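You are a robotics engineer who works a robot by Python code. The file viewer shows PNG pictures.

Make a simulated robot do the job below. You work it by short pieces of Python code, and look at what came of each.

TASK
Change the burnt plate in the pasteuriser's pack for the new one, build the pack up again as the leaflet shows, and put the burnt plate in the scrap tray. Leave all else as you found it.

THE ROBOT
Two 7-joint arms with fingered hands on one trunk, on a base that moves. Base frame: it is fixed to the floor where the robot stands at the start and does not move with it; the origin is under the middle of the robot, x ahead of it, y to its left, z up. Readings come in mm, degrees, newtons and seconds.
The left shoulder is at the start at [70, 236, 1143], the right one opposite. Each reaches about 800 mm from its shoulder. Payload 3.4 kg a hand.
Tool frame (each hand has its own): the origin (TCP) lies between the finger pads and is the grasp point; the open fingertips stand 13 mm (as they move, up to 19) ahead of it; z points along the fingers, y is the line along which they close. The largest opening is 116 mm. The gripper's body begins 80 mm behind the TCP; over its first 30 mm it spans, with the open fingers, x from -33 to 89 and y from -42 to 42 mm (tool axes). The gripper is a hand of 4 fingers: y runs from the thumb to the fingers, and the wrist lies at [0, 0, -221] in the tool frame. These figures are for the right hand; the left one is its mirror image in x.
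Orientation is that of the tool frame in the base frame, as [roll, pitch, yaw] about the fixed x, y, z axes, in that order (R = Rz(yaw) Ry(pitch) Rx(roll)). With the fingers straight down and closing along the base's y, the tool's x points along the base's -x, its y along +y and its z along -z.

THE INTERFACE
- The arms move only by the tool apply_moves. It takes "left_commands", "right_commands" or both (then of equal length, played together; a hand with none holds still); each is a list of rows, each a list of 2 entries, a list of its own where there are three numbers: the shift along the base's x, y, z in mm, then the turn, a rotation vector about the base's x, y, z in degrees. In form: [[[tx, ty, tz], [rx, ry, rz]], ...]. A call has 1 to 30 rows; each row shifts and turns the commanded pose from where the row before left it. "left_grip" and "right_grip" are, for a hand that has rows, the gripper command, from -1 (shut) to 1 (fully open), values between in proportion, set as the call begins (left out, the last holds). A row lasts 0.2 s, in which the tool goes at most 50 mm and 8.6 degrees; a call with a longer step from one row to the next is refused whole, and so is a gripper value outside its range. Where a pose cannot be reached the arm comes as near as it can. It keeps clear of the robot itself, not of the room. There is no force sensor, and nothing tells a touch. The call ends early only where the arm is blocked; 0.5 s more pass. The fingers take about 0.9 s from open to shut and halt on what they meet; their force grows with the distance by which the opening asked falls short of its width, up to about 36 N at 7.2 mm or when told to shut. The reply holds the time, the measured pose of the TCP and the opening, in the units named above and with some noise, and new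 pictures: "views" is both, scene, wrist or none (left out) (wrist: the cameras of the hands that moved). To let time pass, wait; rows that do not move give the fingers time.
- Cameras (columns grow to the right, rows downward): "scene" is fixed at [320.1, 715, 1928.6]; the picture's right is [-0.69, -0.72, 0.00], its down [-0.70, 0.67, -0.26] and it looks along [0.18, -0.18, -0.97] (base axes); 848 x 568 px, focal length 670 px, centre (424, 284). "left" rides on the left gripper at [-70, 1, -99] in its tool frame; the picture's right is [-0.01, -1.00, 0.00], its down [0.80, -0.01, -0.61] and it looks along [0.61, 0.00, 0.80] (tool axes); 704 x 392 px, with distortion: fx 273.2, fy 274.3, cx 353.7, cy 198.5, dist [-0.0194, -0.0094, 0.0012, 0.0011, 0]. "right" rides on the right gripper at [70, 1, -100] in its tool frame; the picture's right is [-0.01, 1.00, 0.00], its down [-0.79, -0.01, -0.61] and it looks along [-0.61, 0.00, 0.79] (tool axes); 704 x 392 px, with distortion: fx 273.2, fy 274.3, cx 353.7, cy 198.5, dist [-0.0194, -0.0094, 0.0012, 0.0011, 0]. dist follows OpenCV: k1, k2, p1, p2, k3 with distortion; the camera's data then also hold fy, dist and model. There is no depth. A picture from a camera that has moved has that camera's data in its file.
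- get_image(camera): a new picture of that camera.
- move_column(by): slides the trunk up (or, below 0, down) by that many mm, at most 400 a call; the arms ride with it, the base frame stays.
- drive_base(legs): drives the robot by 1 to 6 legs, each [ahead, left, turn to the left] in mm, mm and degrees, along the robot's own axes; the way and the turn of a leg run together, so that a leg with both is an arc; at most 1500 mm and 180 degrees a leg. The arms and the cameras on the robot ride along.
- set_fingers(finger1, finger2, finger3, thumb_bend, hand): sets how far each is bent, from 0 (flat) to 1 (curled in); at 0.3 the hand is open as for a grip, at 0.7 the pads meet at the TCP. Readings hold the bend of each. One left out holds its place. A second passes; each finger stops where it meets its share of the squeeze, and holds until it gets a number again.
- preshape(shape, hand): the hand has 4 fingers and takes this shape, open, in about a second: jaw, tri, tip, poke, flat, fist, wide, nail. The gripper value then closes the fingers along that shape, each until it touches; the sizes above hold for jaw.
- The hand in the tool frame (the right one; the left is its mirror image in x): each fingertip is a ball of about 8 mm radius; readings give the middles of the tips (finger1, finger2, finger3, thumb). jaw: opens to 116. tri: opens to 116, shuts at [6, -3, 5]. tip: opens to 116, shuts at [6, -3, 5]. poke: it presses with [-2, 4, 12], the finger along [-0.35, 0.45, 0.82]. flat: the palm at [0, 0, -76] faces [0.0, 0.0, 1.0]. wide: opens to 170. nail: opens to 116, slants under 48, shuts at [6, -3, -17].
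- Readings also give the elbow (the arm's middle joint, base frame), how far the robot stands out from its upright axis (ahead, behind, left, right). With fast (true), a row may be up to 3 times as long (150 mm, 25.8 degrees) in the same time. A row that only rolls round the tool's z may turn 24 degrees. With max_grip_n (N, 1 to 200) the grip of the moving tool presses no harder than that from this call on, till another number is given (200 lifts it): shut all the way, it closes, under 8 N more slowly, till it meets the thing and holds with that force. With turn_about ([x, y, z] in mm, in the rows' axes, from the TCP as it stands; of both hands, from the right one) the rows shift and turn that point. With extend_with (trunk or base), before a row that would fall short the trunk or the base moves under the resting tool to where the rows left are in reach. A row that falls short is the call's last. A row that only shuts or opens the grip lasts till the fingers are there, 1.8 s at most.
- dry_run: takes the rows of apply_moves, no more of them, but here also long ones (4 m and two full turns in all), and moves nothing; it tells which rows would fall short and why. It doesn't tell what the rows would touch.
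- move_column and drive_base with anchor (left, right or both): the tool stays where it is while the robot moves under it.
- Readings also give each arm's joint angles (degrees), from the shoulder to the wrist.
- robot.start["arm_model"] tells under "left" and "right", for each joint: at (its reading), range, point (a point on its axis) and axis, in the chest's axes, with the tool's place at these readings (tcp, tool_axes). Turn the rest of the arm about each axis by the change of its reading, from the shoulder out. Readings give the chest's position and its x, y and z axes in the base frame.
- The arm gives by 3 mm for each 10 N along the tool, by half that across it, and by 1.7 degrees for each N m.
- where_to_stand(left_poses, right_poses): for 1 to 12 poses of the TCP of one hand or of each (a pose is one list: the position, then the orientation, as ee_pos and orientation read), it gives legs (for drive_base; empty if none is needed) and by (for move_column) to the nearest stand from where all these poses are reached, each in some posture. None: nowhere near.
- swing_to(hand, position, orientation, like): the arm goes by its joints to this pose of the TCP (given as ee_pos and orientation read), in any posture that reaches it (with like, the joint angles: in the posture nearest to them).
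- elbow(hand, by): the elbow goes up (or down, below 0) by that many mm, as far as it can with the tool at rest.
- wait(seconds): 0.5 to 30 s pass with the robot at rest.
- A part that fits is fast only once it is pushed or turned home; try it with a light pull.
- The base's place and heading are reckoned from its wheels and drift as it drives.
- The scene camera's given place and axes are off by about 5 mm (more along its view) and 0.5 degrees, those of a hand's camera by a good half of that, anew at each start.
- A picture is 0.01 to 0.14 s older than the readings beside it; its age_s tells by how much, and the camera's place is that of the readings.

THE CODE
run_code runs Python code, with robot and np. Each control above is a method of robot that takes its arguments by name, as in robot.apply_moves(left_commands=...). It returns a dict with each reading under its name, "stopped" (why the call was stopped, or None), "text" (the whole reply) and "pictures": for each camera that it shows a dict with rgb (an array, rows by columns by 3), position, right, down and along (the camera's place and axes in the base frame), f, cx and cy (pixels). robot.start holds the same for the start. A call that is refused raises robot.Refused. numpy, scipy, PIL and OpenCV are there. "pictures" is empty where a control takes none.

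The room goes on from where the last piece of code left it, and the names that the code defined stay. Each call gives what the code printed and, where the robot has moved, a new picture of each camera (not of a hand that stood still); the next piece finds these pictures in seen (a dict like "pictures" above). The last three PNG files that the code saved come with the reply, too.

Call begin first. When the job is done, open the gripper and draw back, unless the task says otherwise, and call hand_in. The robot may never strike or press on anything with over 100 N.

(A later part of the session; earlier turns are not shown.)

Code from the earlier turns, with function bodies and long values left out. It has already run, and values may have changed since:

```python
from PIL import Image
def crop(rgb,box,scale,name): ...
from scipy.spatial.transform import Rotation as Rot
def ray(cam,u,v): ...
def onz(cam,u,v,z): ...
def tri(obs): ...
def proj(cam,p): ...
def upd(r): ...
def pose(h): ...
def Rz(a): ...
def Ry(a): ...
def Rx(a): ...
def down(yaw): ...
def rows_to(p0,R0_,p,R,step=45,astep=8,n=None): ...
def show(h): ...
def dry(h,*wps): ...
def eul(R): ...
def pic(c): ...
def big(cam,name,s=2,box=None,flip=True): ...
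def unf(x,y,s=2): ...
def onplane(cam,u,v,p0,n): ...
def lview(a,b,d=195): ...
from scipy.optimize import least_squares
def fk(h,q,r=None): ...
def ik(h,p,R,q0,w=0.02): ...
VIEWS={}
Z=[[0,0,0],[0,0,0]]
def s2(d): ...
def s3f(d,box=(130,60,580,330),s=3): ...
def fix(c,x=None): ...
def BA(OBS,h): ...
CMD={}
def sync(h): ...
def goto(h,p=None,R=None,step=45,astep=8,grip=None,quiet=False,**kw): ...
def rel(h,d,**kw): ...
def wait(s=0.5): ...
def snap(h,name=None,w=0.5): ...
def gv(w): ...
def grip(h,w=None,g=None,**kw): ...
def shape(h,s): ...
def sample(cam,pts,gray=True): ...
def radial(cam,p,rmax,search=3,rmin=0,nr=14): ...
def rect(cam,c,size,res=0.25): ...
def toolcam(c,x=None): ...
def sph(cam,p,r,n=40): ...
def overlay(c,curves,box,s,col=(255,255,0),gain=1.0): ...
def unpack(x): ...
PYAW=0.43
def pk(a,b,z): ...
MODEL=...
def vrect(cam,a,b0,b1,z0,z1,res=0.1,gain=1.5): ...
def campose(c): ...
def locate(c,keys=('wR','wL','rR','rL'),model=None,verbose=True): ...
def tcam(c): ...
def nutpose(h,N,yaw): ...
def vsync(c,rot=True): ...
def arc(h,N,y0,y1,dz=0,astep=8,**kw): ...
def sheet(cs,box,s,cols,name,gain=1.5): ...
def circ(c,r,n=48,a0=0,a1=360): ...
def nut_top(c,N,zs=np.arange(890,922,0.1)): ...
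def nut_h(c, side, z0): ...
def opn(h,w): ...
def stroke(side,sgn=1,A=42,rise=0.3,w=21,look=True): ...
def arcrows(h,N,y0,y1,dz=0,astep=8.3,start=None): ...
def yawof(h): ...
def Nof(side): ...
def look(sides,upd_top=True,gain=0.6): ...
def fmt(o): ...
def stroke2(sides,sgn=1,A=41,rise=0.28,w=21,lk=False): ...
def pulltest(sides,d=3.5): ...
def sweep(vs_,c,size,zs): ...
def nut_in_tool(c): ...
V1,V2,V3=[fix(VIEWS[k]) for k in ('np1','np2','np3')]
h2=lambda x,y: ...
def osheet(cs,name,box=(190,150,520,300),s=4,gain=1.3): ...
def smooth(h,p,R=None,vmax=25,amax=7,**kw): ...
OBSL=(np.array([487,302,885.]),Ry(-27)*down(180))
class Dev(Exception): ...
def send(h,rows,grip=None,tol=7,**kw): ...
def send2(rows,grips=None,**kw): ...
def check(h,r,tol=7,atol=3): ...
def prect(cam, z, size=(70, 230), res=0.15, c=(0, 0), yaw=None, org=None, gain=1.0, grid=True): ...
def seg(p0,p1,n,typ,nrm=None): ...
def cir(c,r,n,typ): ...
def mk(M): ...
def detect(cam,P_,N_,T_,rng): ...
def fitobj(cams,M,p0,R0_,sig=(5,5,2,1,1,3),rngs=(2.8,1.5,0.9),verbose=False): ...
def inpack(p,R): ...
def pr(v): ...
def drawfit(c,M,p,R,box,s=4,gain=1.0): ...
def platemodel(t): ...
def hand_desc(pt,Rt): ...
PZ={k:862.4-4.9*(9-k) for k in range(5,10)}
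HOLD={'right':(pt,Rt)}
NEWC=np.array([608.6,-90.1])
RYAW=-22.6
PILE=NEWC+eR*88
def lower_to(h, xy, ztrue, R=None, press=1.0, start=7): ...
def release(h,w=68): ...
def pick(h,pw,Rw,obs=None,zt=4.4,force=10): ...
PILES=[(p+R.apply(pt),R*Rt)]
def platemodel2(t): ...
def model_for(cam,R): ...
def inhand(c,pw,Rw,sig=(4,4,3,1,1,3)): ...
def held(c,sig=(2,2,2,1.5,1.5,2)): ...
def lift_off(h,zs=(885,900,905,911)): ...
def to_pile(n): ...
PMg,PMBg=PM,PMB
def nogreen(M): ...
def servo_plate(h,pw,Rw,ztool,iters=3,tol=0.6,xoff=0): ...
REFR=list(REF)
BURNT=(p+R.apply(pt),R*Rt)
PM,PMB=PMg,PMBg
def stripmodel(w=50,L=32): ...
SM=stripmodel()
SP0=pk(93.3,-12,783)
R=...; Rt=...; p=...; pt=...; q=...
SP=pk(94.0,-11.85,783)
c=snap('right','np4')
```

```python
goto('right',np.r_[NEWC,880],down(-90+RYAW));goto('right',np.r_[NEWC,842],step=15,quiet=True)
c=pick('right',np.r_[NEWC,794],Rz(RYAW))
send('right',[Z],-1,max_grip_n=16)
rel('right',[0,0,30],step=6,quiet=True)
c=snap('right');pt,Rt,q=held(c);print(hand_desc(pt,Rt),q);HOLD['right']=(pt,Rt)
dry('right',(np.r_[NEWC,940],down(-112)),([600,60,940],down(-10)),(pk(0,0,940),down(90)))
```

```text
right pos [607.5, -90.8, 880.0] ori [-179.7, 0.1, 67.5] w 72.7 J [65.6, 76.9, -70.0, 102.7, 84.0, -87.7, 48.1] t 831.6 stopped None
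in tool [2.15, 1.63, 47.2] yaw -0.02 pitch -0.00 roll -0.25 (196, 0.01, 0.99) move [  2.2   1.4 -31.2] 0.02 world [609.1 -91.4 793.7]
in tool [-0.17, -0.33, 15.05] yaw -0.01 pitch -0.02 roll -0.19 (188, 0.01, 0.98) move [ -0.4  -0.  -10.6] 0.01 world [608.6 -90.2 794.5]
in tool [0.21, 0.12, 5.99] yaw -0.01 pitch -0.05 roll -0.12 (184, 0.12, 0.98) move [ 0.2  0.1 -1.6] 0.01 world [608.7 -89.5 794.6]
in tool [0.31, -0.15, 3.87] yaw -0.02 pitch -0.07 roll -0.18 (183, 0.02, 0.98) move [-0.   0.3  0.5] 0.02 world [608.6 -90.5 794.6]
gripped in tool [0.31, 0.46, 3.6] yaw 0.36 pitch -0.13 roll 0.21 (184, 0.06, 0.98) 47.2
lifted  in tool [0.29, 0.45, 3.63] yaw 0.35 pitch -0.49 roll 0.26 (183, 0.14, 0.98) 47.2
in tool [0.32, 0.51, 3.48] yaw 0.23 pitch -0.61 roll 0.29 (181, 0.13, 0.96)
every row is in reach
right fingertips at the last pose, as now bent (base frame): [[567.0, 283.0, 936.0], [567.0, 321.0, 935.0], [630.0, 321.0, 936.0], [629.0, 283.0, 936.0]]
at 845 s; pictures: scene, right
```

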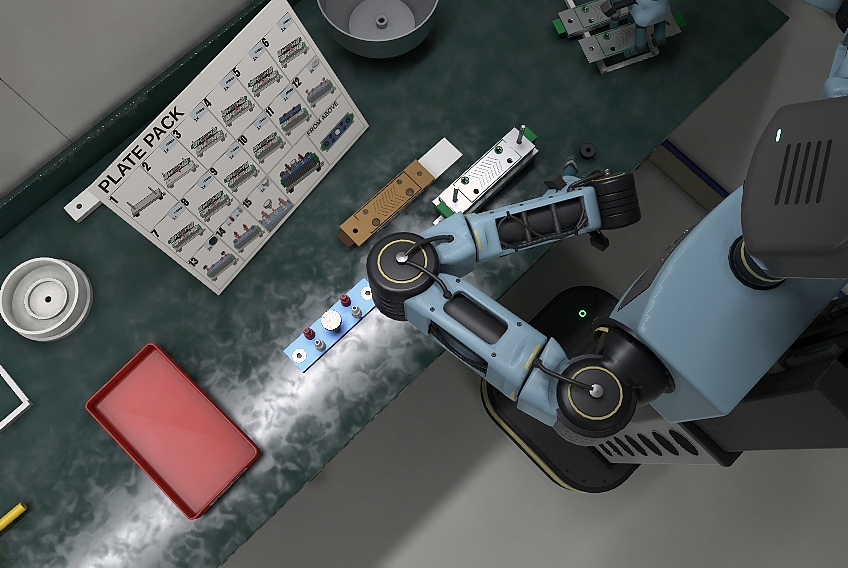

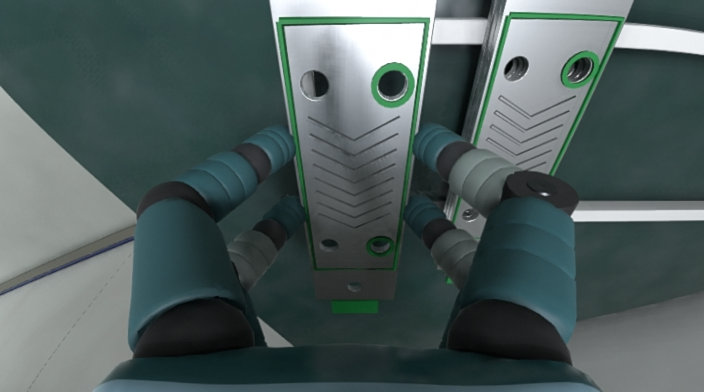

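```python
def camfit(c,M=None,p0=None,R0_=None,sig=(0.7,0.7,0.7,0.08,0.08,0.08)):
    # correct the camera's pose from the strip's end
    M=SM if M is None else M;p0=SP if p0 is None else p0;R0_=Rz(PYAW) if R0_ is None else R0_
    W=R0_.apply(M[0])+p0;N_=R0_.apply(M[1]);x=np.zeros(6);cf=fix(c);sig=np.array(sig)
    def cam(x):
        d=dict(cf);d['position']=cf['position']+x[:3];Q=Rot.from_rotvec(x[3:],degrees=True)
        for k in ('right','down','along'): d[k]=Q.apply(cf[k])
        return d
    for rng in (3.0,1.5):
        u,n,ok,w=detect(cam(x),W,N_,M[2],rng)
        s=least_squares(lambda x:np.r_[(((proj(cam(x),W)-u)*n).sum(1)*w)[ok]/0.5,x/sig],x,loss='soft_l1');x=s.x
    p,R=campose(c);Q=Rot.from_rotvec(x[3:],degrees=True)
    c['true']=(cf['position']+x[:3]+Q.apply(p-cf['position']),Q*R);c['cam']=cam(x)
    return (*c['true'],int(ok.sum()),x)
def plate_state(h):
    c=snap(h);pt,Rt,q=held(c);HOLD[h]=(pt,Rt);p,R,n,x=camfit(c);c['held']=(pt,Rt)
    return p+R.apply(pt),R*Rt,c,q,n
def align(h,flip,z,iters=8,tol=0.45,state=None):
    Rg=Rz(PYAW+(180 if flip else 0))
    for i in range(iters):
        pw,Rw,c,q,n=(state or plate_state)(h);w=(Rg*Rw.inv()).as_rotvec(degrees=True);d=pk(0,0,z)-pw
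        print('plate',pr(inpack(pw,Rw)[:3]),'rot err',pr(w),q,n,'zt',round(HOLD[h][0][2],2))
        if q[2]<0.85 or n<18: raise Dev('poor fit')
        if np.abs(d[:2]).max()<tol and abs(d[2])<1.2 and abs(w[2])<0.2 and np.abs(w[:2]).max()<0.45: return True,c
        g=1.0 if np.abs(d).max()>1.5 else 0.7
        w=w*np.where(np.abs(w)>[0.25,0.25,0.1],0.8,0)
        goto(h,CMD[h][0]+g*d,Rot.from_rotvec(w,degrees=True)*CMD[h][1],step=5,quiet=True)
    return False,c
for c,o in REFR:
    p,R,n,x=camfit(c);pt,Rt=c['held'];print(pr(inpack(p+R.apply(pt),R*Rt)[[0,1,2,5]]),n)
smooth('right',np.r_[NEWC,930],vmax=30)
smooth('right',[600,-20,938],down(-10));smooth('right',[600,60,938],down(90+PYAW));smooth('right',pk(0,0,938),vmax=35)
goto('right',pk(0,0,916),step=6)
ok,c=align('right',True,906);print(ok)
osheet([snap('left',w=0)],'a.png',box=(200,160,500,300),s=5)
```

```text
[0.5, -0.04, 882.81, -0.04] 32
[0.35, 0.17, 896.46, -0.01] 34
[0.68, 0.05, 900.86, -0.07] 34
[1.32, -0.49, 905.06, -0.04] 34
[0.91, -0.31, 908.34, -0.01] 34
[0.52, -0.27, 880.19, 179.98] 32
[0.4, -0.78, 895.98, 179.78] 33
[-0.23, -0.88, 901.58, 179.89] 34
[0.28, -0.17, 907.6, -180.0] 34
[0.56, 0.06, 881.66, -0.03] 32
[0.75, -1.01, 896.01, -0.0] 33
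[0.14, 0.13, 901.2, -0.06] 34
[-0.27, -0.71, 907.76, -0.1] 34
right pos [596.9, 302.0, 917.1] ori [-179.8, -0.1, -89.7] w 46.4 J [77.5, 16.7, -78.3, 95.4, 78.3, -99.0, -103.3] t 860.8 stopped None
plate [-1.22, -1.15, 912.55] rot err [0.76, 0.27, 0.29] (195, 0.01, 0.96) 34 zt 3.41
plate [-0.25, -1.37, 906.71] rot err [-0.17, -0.11, -0.11] (197, 0.01, 0.95) 34 zt 3.43
plate [0.06, 0.06, 906.52] rot err [-0.34, -0.05, 0.02] (196, 0.05, 0.95) 34 zt 3.39
True
at 864 s; pictures: scene, right, a.png
```

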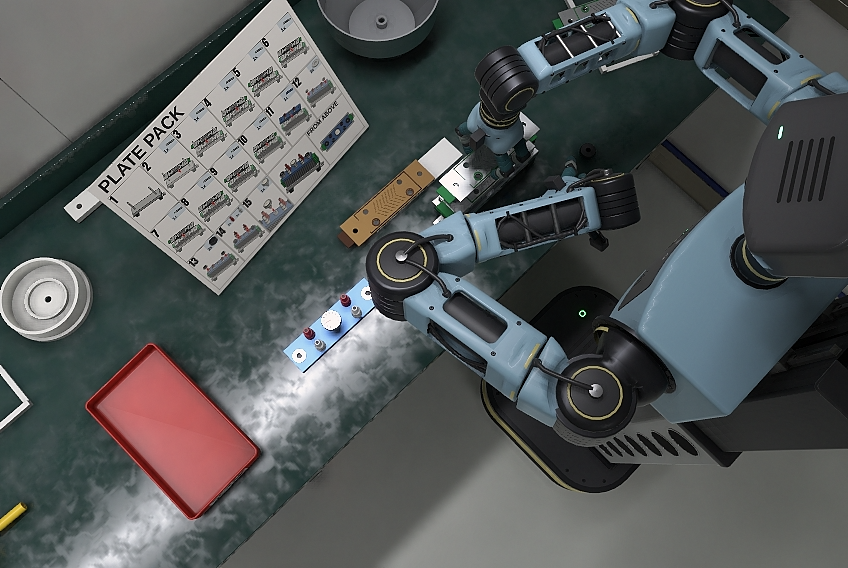

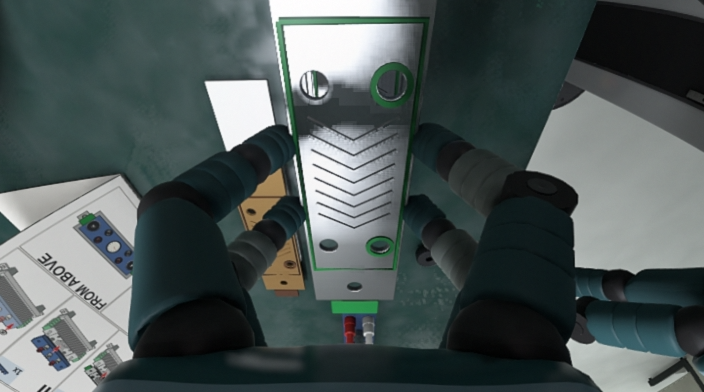

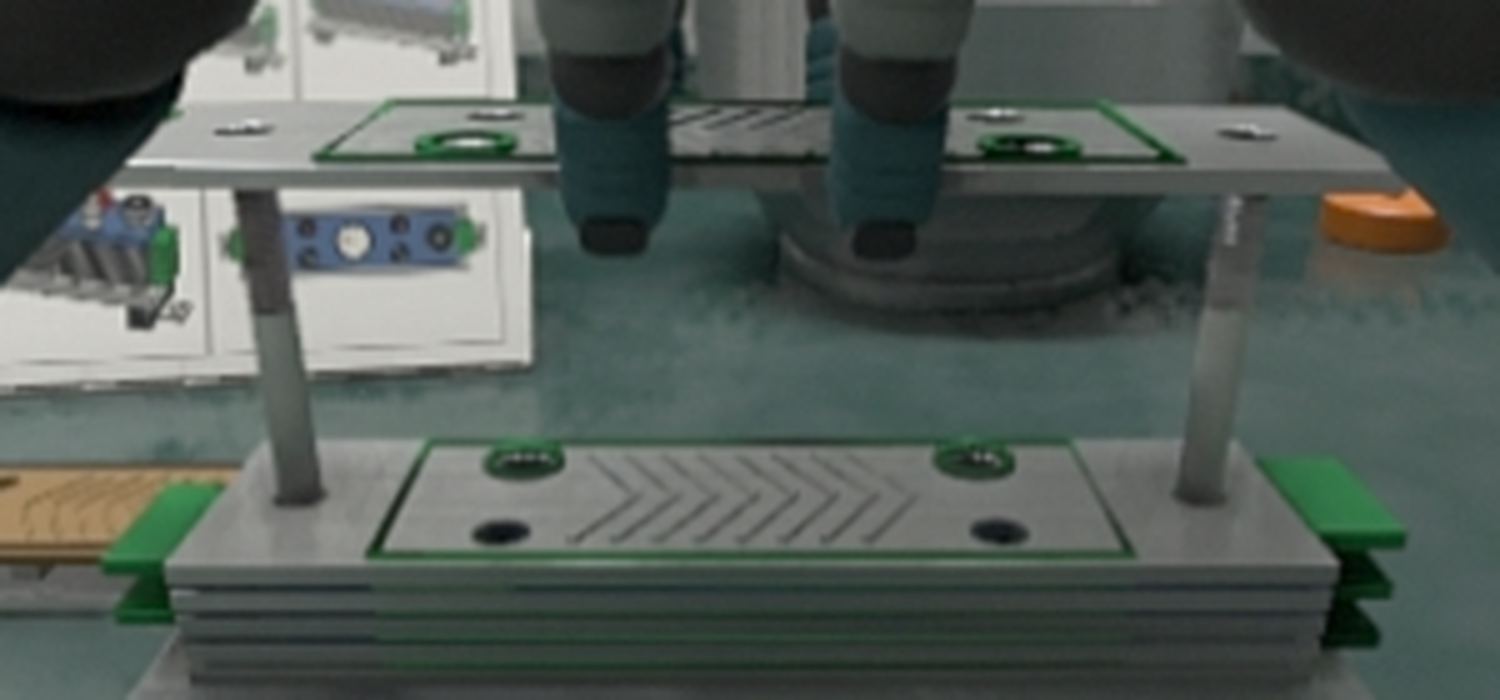

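```python
def descend(h,steps,state=None,centre=True):
    out=[]
    for dz in steps:
        z0=LAST[h];zt0=HOLD[h][0][2]
        rel(h,[0,0,-dz],step=1.5 if dz<8 else 2.5,quiet=True)
        pw,Rw,c,q,n=(state or plate_state)(h);ip=inpack(pw,Rw);LAST[h]=ip[2];out.append(c)
        print('plate',pr(ip),'moved',round(z0-ip[2],1),'of',dz,'|',hand_desc(*HOLD[h]),q,n)
        if z0-ip[2]<dz-2.3 or abs(HOLD[h][0][2]-zt0)>0.7: print('BLOCKED?');return False,out
    return True,out
LAST={'right':906.5}
ok,cs=descend('right',[3,3,4])
sheet(cs,(315,265,395,345),4,3,'b.png',1.0)
osheet([snap('left',w=0)],'a.png',box=(200,160,500,300),s=5)
```

```text
plate [-0.38, 0.3, 904.36, -0.17, -0.09, 179.99] moved 2.1 of 3 | in tool [0.41, 0.29, 3.4] yaw 0.19 pitch -0.68 roll 0.11 (197, 0.01, 0.97) 34
plate [-0.79, 0.34, 900.2, -0.24, -0.0, 179.99] moved 4.2 of 3 | in tool [0.43, 0.3, 3.38] yaw 0.19 pitch -0.69 roll 0.14 (198, 0.05, 0.96) 34
plate [-0.07, 0.76, 895.3, -0.25, -0.1, 179.95] moved 4.9 of 4 | in tool [0.38, 0.29, 3.46] yaw 0.21 pitch -0.65 roll 0.07 (196, 0.14, 0.96) 34
at 868 s; pictures: scene, right, b.png, a.png
```

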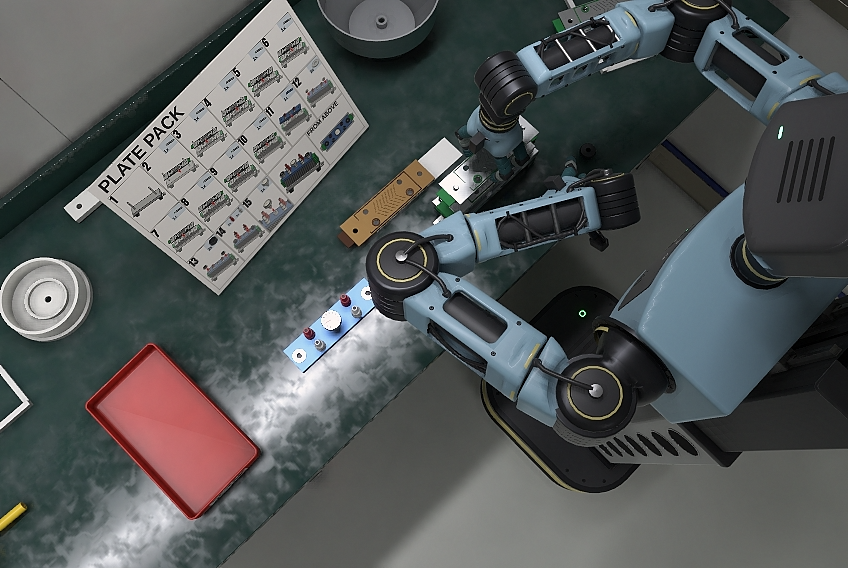

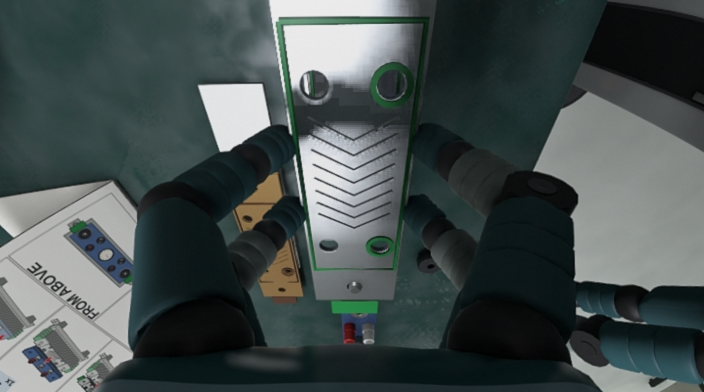

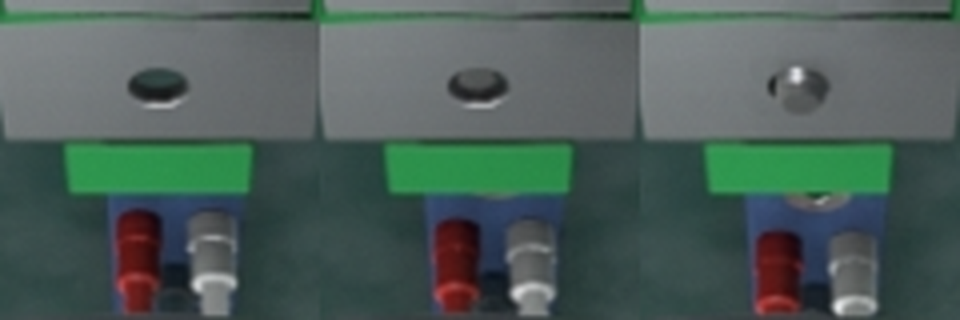

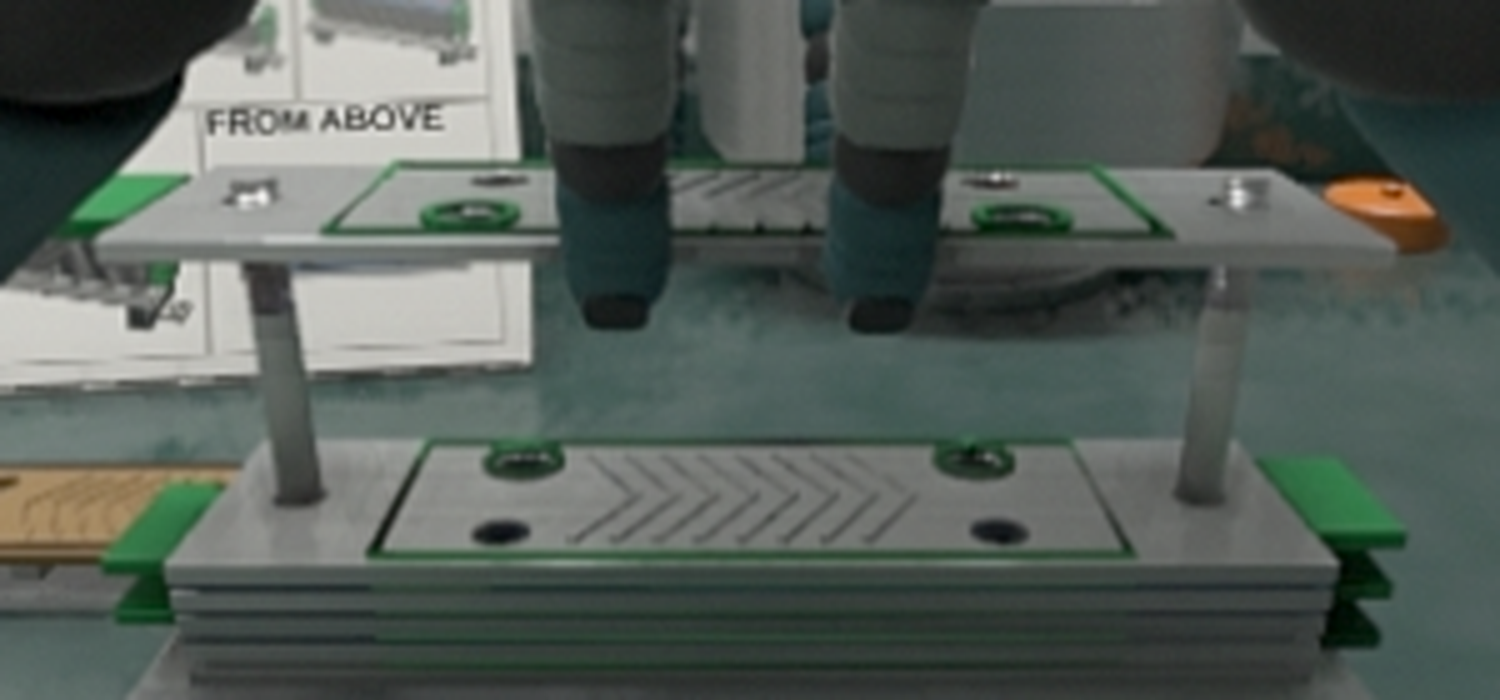

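```python
def seat(h,n):
    d=LAST[h]-PZ[n]-4.5
    ok,cs=descend(h,[d/3]*3)
    if not ok: raise Dev('blocked')
    rel(h,[0,0,-(LAST[h]-PZ[n]+0.8)],step=1.5,quiet=True)
    pw,Rw,c,q,k=plate_state(h);print('down',pr(inpack(pw,Rw)),hand_desc(*HOLD[h]),q,k)
    release(h)
    pw,Rw,c,q,k=plate_state(h);print('free',pr(inpack(pw,Rw)),hand_desc(*HOLD[h]),q,k,'nominal',PZ[n])
    rel(h,[0,0,25],step=8,quiet=True);goto(h,pk(0,0,936),grip=gv(72),quiet=True)
seat('right',6)
osheet([snap('left')],'a.png',box=(200,140,500,280),s=5)
```

```text
plate [-0.3, 0.79, 881.11, -0.03, -0.27, -179.93] moved 14.2 of 14.367691527290427 | in tool [0.43, 0.28, 3.39] yaw 0.19 pitch -0.70 roll -0.05 (199, 0.01, 0.97) 33
plate [0.34, 0.61, 866.84, -0.06, -0.24, 179.97] moved 14.3 of 14.367691527290427 | in tool [0.43, 0.12, 3.33] yaw 0.20 pitch -0.86 roll -0.09 (201, 0.12, 1.0) 32
plate [-0.05, 0.01, 853.22, -0.22, -0.15, -179.9] moved 13.6 of 14.367691527290427 | in tool [0.42, 0.1, 3.36] yaw 0.12 pitch -0.66 roll 0.00 (201, 0.14, 0.99) 31
down [-0.59, 0.58, 847.57, 0.17, 0.04, -179.79] in tool [0.38, 0.0, 3.06] yaw 0.00 pitch -1.04 roll 0.13 (202, 0.14, 0.97) 30
free [-0.88, 0.35, 848.12, 0.18, 0.17, -179.73] in tool [0.25, 0.13, 1.59] yaw -0.01 pitch -1.07 roll 0.38 (202, 0.14, 0.97) 28 nominal 847.6999999999999
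at 881 s; pictures: scene, right, a.png
```

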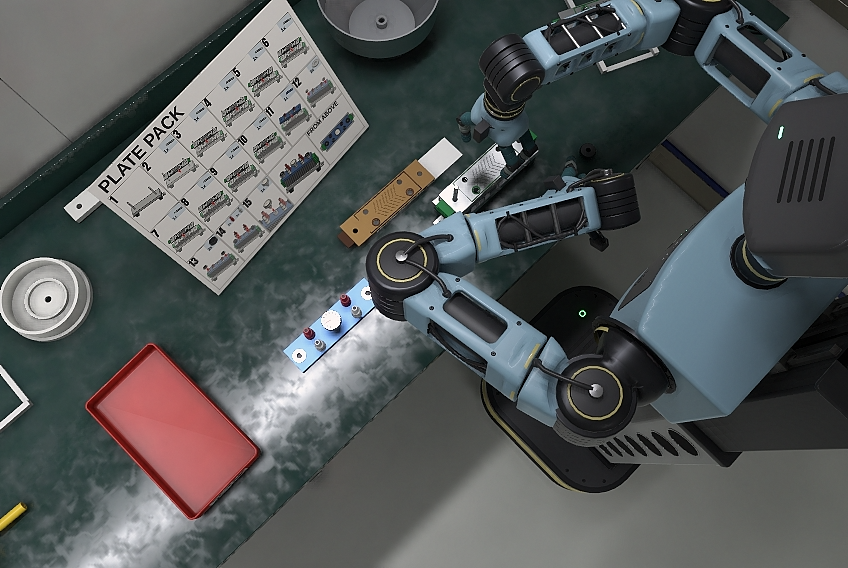

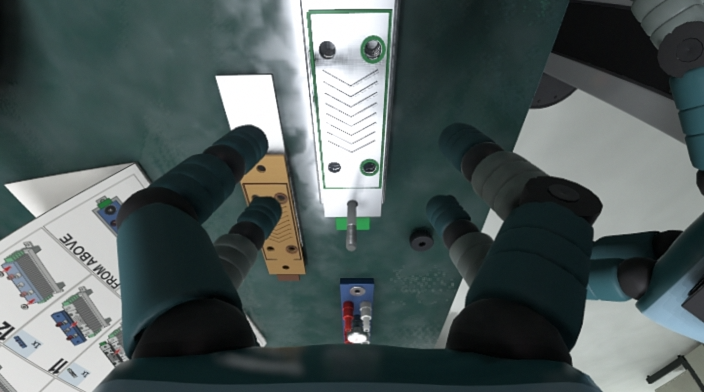

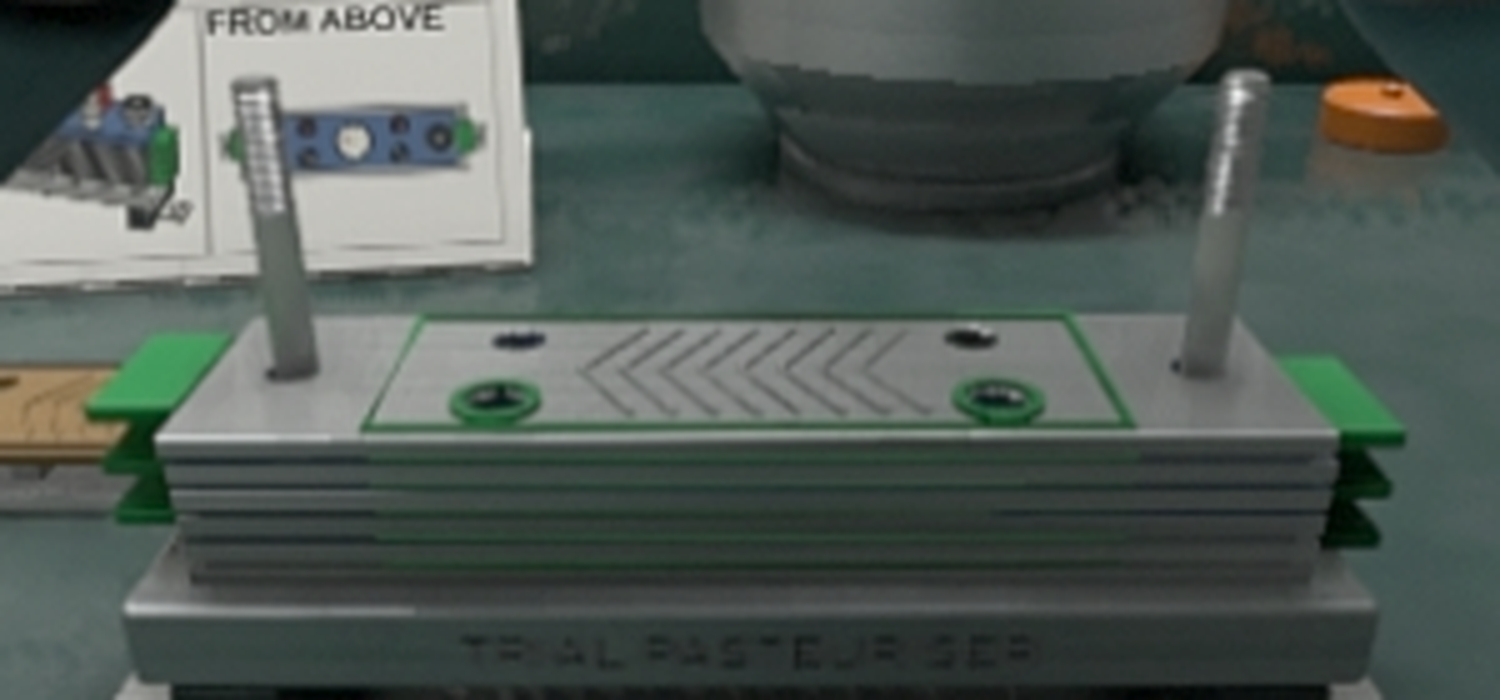

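```python
def from_pile(i):
    pw,Rw=PILES[i]
    goto('right',np.r_[PILE,936],down(90+RYAW),quiet=True);goto('right',np.r_[pw[:2],pw[2]+48],step=25,quiet=True)
    pw,Rw,c0=servo_plate('right',pw,Rw,16,iters=1)
    c0=snap('right')
    c1=pick('right',pw,Rw)
    rel('right',[0,0,8],step=3,quiet=True);c2=snap('right')
    sheet([c0,c1,c2],(260,30,450,340),2.6,3,'a.png',1.0)
from_pile(2)
```

```text
in tool [-0.54, 1.64, 47.79] yaw -0.02 pitch 0.01 roll -0.00 (202, 0.13, 1.0) move [ -1.3   1.2 -31.8] 0.02 world [ 690.2 -123.4  804.2]
in tool [0.47, -0.1, 14.76] yaw -0.02 pitch -0.02 roll -0.00 (197, 0.15, 0.96) move [-0.1 -0.5  1.2] 0.02 world [ 688.6 -123.3  805. ]
in tool [-0.53, -0.06, 15.63] yaw -0.03 pitch -0.12 roll -0.04 (195, 0.02, 0.98) move [  0.3   0.5 -11.2] 0.03 world [ 689.3 -123.3  804.5]
in tool [-0.34, -0.03, 5.84] yaw -0.01 pitch -0.10 roll -0.16 (197, 0.02, 0.98) move [ 0.2  0.3 -1.4] 0.01 world [ 689.8 -123.1  803.6]
in tool [-0.03, -0.62, 3.7] yaw -0.03 pitch -0.13 roll -0.15 (194, 0.02, 0.98) move [ 0.6 -0.2  0.7] 0.03 world [ 690.  -123.7  804.6]
in tool [-0.05, -0.19, 4.69] yaw -0.02 pitch -0.11 roll -0.17 (196, 0.07, 0.97) move [ 0.2 -0.  -0.3] 0.02 world [ 689.5 -122.3  804. ]
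gripped in tool [-0.11, 0.11, 4.54] yaw 0.20 pitch -0.13 roll 0.00 (196, 0.06, 0.98) 47.4
lifted  in tool [-0.05, 0.13, 4.44] yaw 0.19 pitch -0.28 roll 0.08 (194, 0.15, 0.97) 47.3
at 900 s; pictures: scene, right, a.png
```

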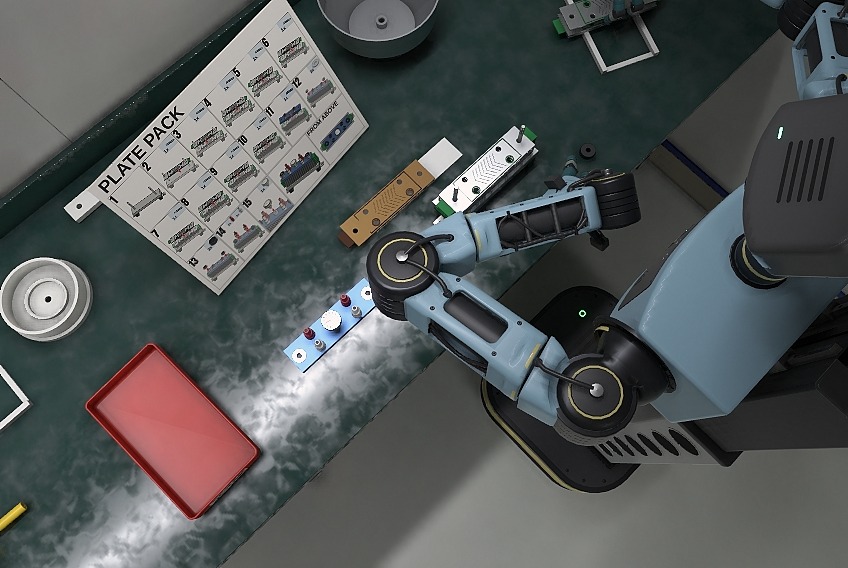

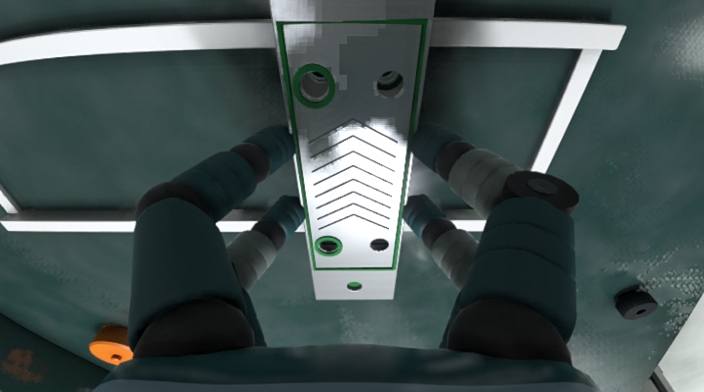

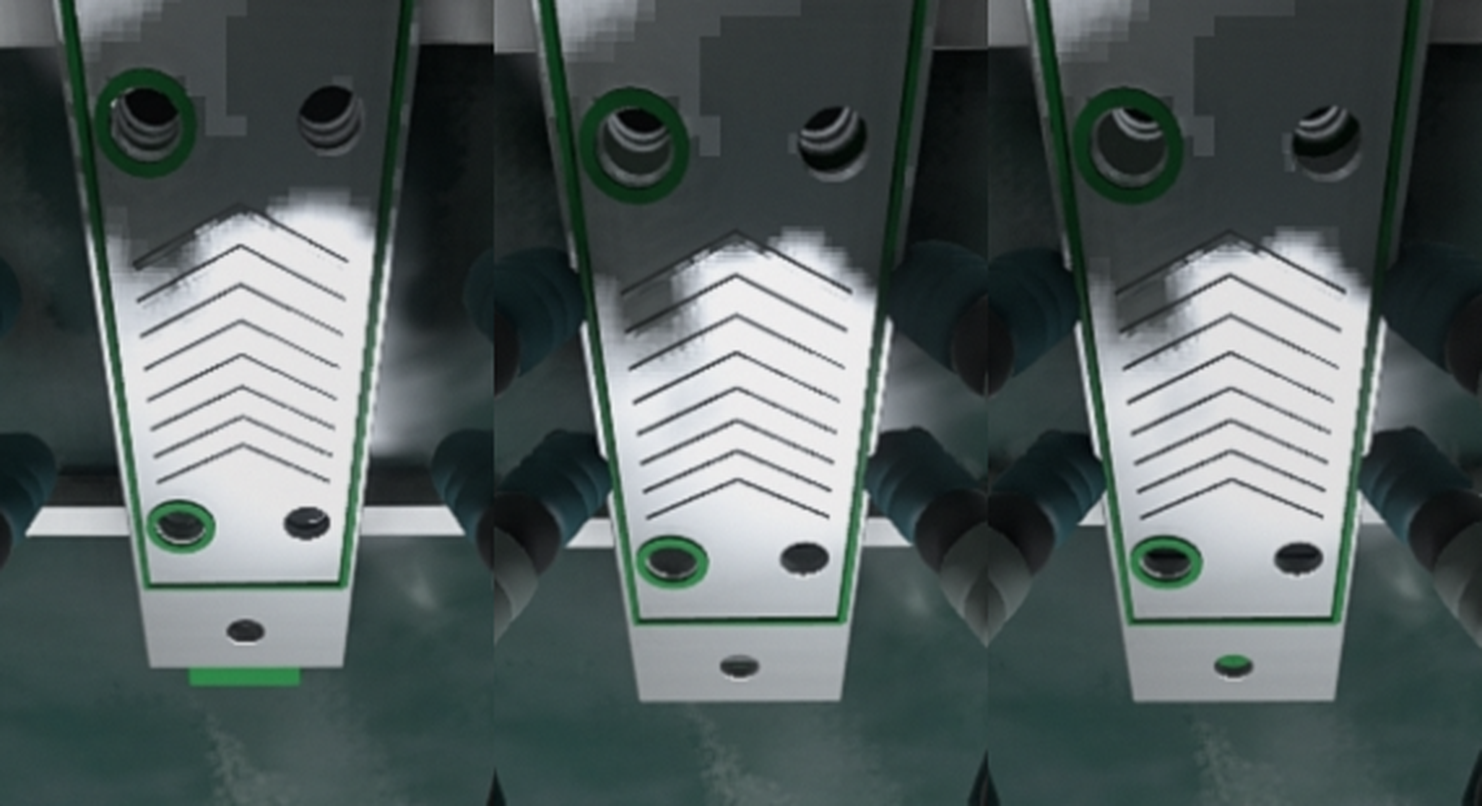

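```python
def to_posts(flip):
    send('right',[Z],-1,max_grip_n=16)
    p=CMD['right'][0].copy();p[2]=936;smooth('right',p,vmax=30)
    smooth('right',pk(0,0,936),down(90+PYAW),vmax=35)
    goto('right',pk(0,0,916),step=6,quiet=True)
    ok,c=align('right',flip,905.5,iters=10)
    if not ok: raise Dev('not aligned')
    p,R=c['true'];LAST['right']=(p+R.apply(c['held'][0]))[2]
    ok,cs=descend('right',[3,3,4])
    sheet(cs,(315,265,395,345),4,3,'b.png',1.0)
    osheet([snap('left',w=0)],'a.png',box=(200,160,500,300),s=5);return ok
print(to_posts(False))
```

```text
plate [-0.12, -1.8, 911.62] rot err [0.14, 0.44, 0.11] (201, 0.15, 0.98) 34 zt 4.52
plate [-0.18, 0.26, 906.44] rot err [0.14, 0.43, 0.08] (202, 0.15, 0.98) 34 zt 4.52
plate [0.21, -0.88, 902.69, 0.1, -0.23, 0.01] moved 3.7 of 3 | in tool [-0.19, -0.14, 4.46] yaw 0.19 pitch -0.12 roll 0.13 (200, 0.15, 0.97) 34
plate [-0.21, -0.22, 899.77, 0.0, -0.2, -0.11] moved 2.9 of 3 | in tool [-0.22, -0.14, 4.51] yaw 0.21 pitch -0.11 roll 0.15 (200, 0.14, 0.97) 34
plate [-0.21, -0.35, 896.19, 0.06, -0.23, -0.03] moved 3.6 of 4 | in tool [-0.21, -0.13, 4.5] yaw 0.19 pitch -0.10 roll 0.13 (202, 0.16, 0.97) 34
True
at 915 s; pictures: scene, right, b.png, a.png
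```

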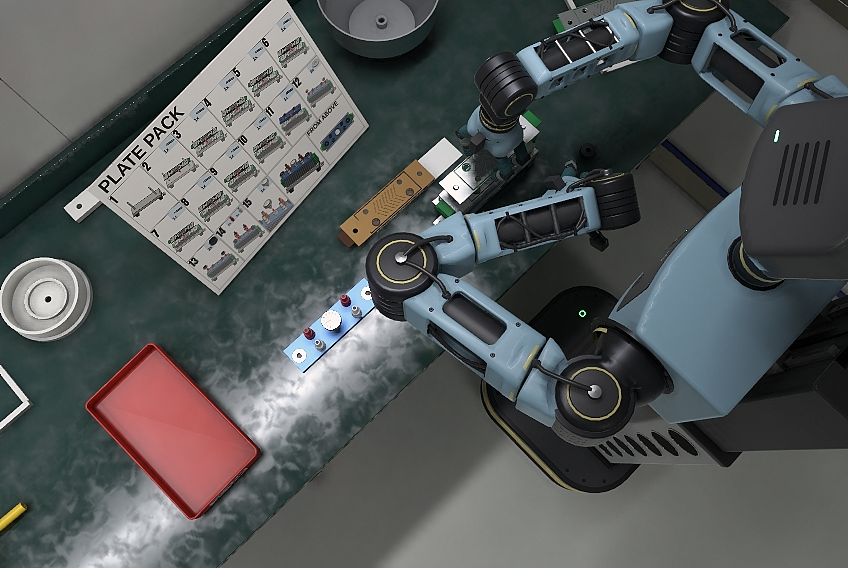

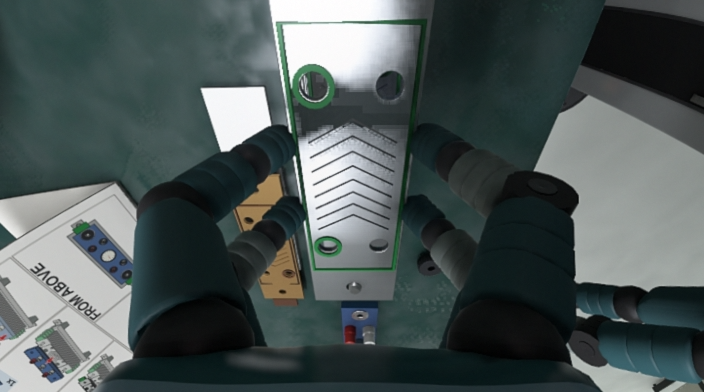

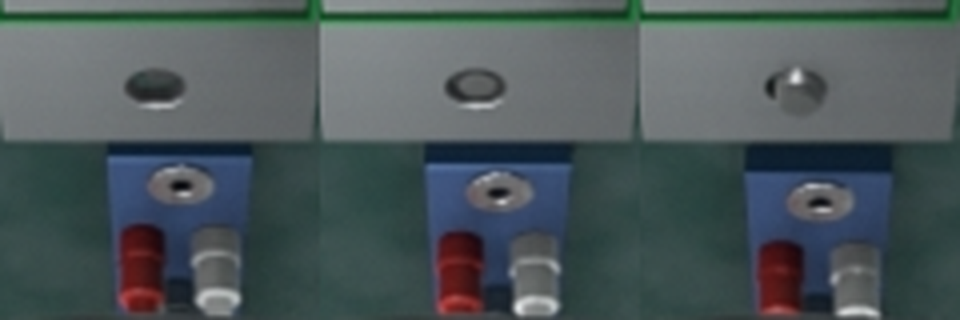

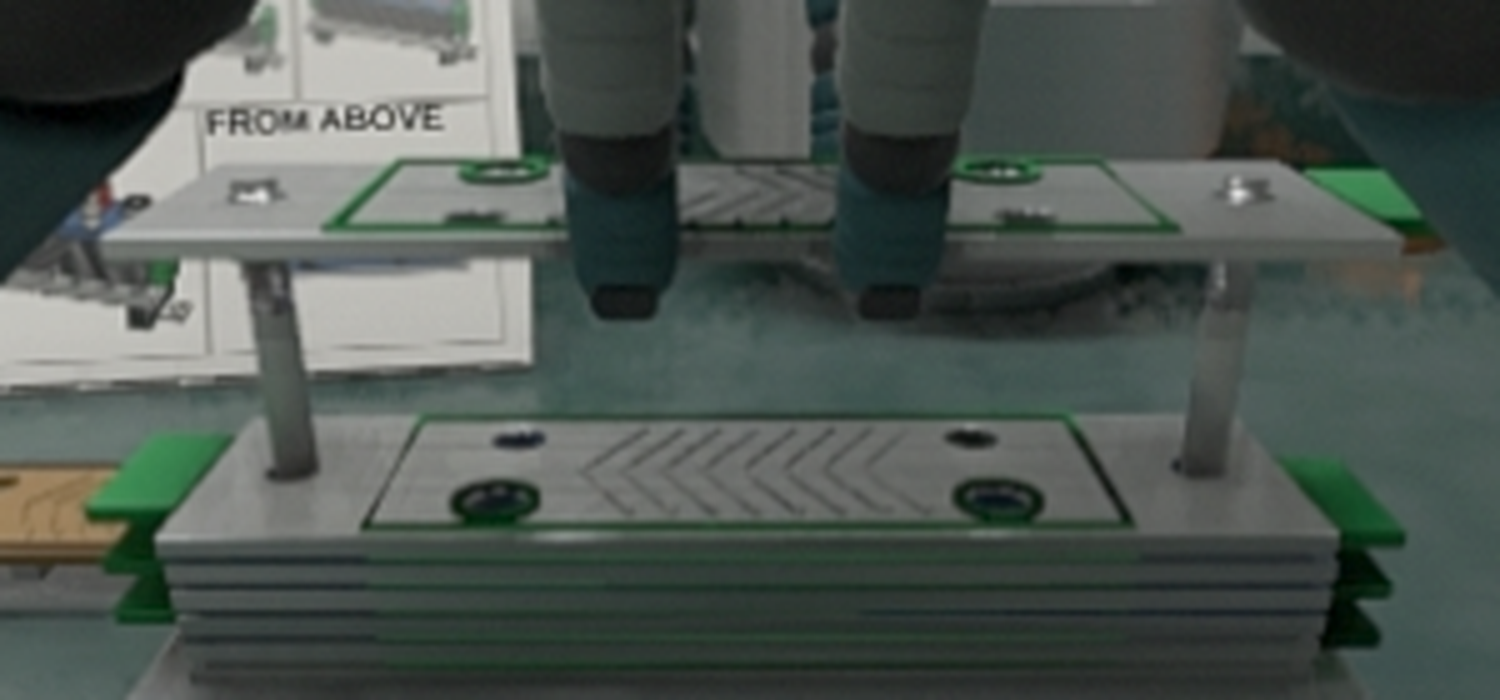

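```python
seat('right',7)
osheet([snap('left')],'b.png',box=(200,140,500,280),s=5)
from_pile(1)
```

```text
plate [-0.41, -0.18, 882.16, 0.03, -0.16, -0.03] moved 14.0 of 13.029762367422299 | in tool [-0.18, -0.13, 4.44] yaw 0.21 pitch -0.17 roll 0.12 (200, 0.14, 0.97) 32
plate [0.35, -0.46, 868.0, 0.04, -0.17, -0.1] moved 14.2 of 13.029762367422299 | in tool [-0.21, -0.13, 4.49] yaw 0.18 pitch -0.17 roll 0.08 (198, 0.14, 0.97) 31
plate [-0.88, 0.72, 855.33, 0.01, -0.09, -0.04] moved 12.7 of 13.029762367422299 | in tool [-0.22, -0.14, 4.51] yaw 0.20 pitch -0.16 roll 0.04 (196, 0.02, 0.98) 31
down [-0.95, 0.27, 852.33, -0.09, -0.07, -0.15] in tool [-0.23, -0.15, 4.43] yaw 0.20 pitch -0.26 roll -0.02 (196, 0.14, 0.97) 30
free [-1.1, 0.3, 852.39, -0.08, -0.04, -0.17] in tool [-0.27, -0.06, 4.31] yaw 0.22 pitch -0.25 roll -0.06 (197, 0.07, 0.98) 28 nominal 852.6
in tool [-1.68, 0.75, 46.4] yaw 0.22 pitch 0.06 roll 0.22 (202, 0.13, 0.99) move [ -0.2   1.9 -30.4] -0.22 world [ 688.4 -122.9  799.4]
in tool [-0.36, 1.09, 15.59] yaw -0.21 pitch 0.03 roll 0.47 (199, 0.11, 0.97) move [-0.9  0.8  0.4] 0.21 world [ 688.8 -124.2  799. ]
in tool [0.09, 0.28, 16.18] yaw -0.20 pitch 0.01 roll 0.31 (199, 0.02, 0.98) move [ -0.4   0.1 -11.8] 0.2 world [ 688.8 -124.   800.3]
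in tool [0.51, -0.66, 4.35] yaw 0.27 pitch 0.07 roll -0.01 (196, 0.03, 0.98) move [ 0.4 -0.7  0.1] -0.27 world [ 688.4 -123.7  799.8]
in tool [-0.36, -0.32, 4.3] yaw -0.22 pitch 0.06 roll 0.03 (194, 0.04, 0.99) move [0.4 0.2 0.1] 0.22 world [ 689.1 -124.2  798.3]
gripped in tool [-0.21, 0.09, 4.04] yaw -0.27 pitch -0.03 roll 0.25 (195, 0.04, 0.97) 47.5
lifted  in tool [-0.17, 0.1, 3.97] yaw -0.22 pitch -0.17 roll 0.47 (193, 0.02, 0.98) 47.2
at 945 s; pictures: scene, right, b.png, a.png
```

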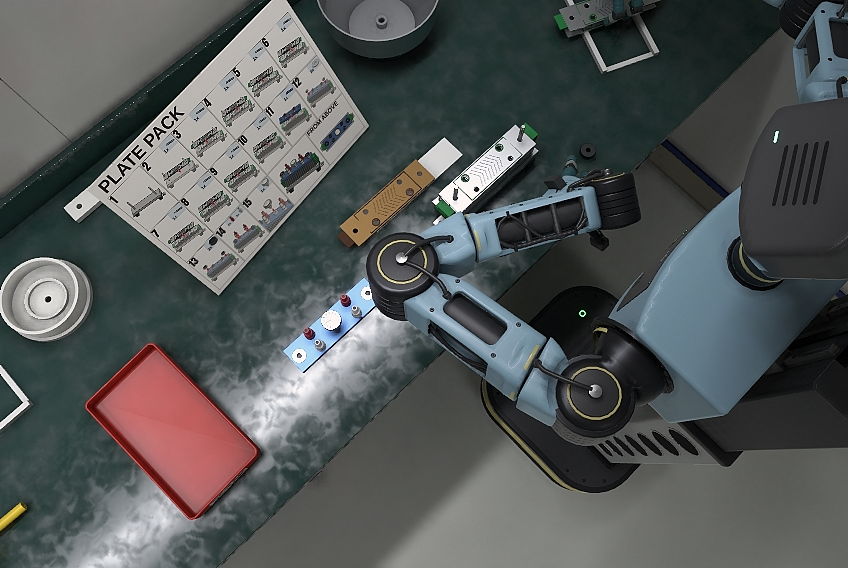

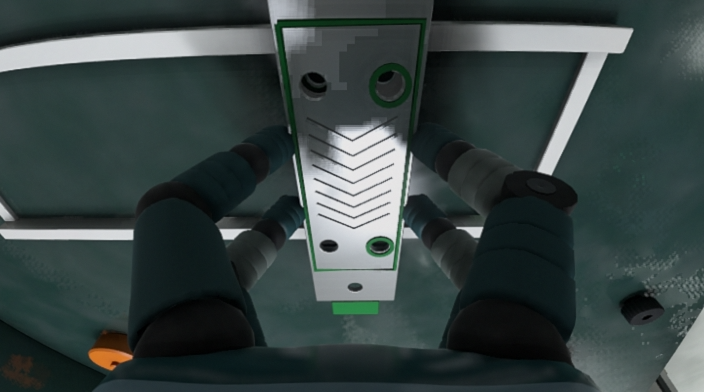

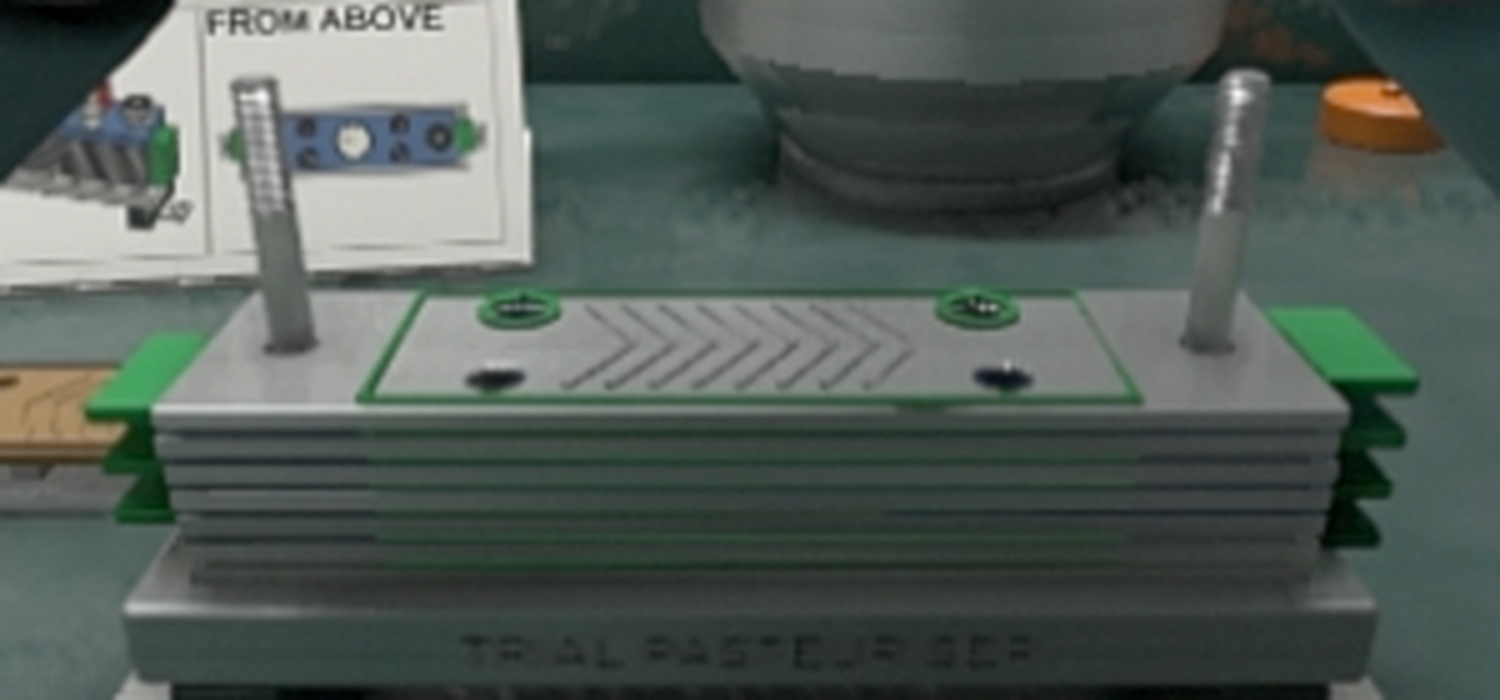

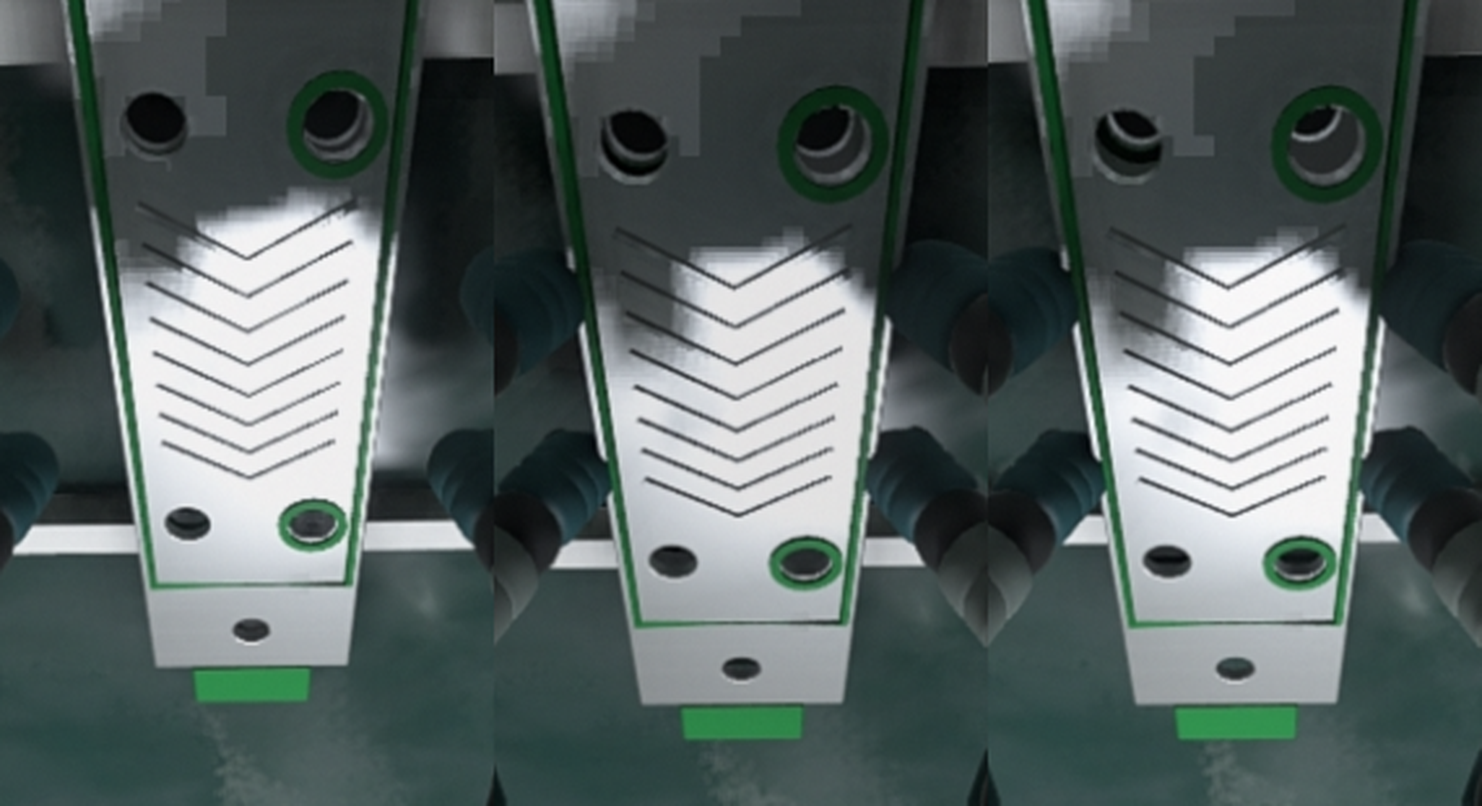

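```python
print(to_posts(True))
```

```text
plate [0.03, -2.39, 911.45] rot err [0.28, 0.29, -0.26] (198, 0.01, 0.96) 34 zt 3.74
plate [0.04, 0.07, 905.72] rot err [0.23, -0.0, -0.45] (195, 0.03, 0.97) 34 zt 3.73
plate [0.53, -0.24, 905.19] rot err [-0.16, -0.39, 0.14] (195, 0.08, 0.97) 34 zt 3.77
plate [0.27, -0.44, 905.23] rot err [-0.19, 0.32, 0.03] (196, 0.12, 0.95) 34 zt 3.79
plate [-0.23, 0.28, 902.8, -0.14, 0.21, 179.83] moved 2.4 of 3 | in tool [-0.16, -0.18, 3.74] yaw -0.31 pitch -0.22 roll 0.10 (195, 0.07, 0.97) 34
plate [-0.63, 0.64, 900.06, -0.14, 0.18, 179.86] moved 2.7 of 3 | in tool [-0.18, -0.18, 3.76] yaw -0.33 pitch -0.19 roll 0.06 (197, 0.08, 0.97) 34
plate [-0.05, 0.46, 895.99, -0.14, 0.16, 179.84] moved 4.1 of 4 | in tool [-0.14, -0.18, 3.72] yaw -0.33 pitch -0.20 roll 0.08 (196, 0.07, 0.98) 34
True
at 961 s; pictures: scene, right, b.png, a.png
```

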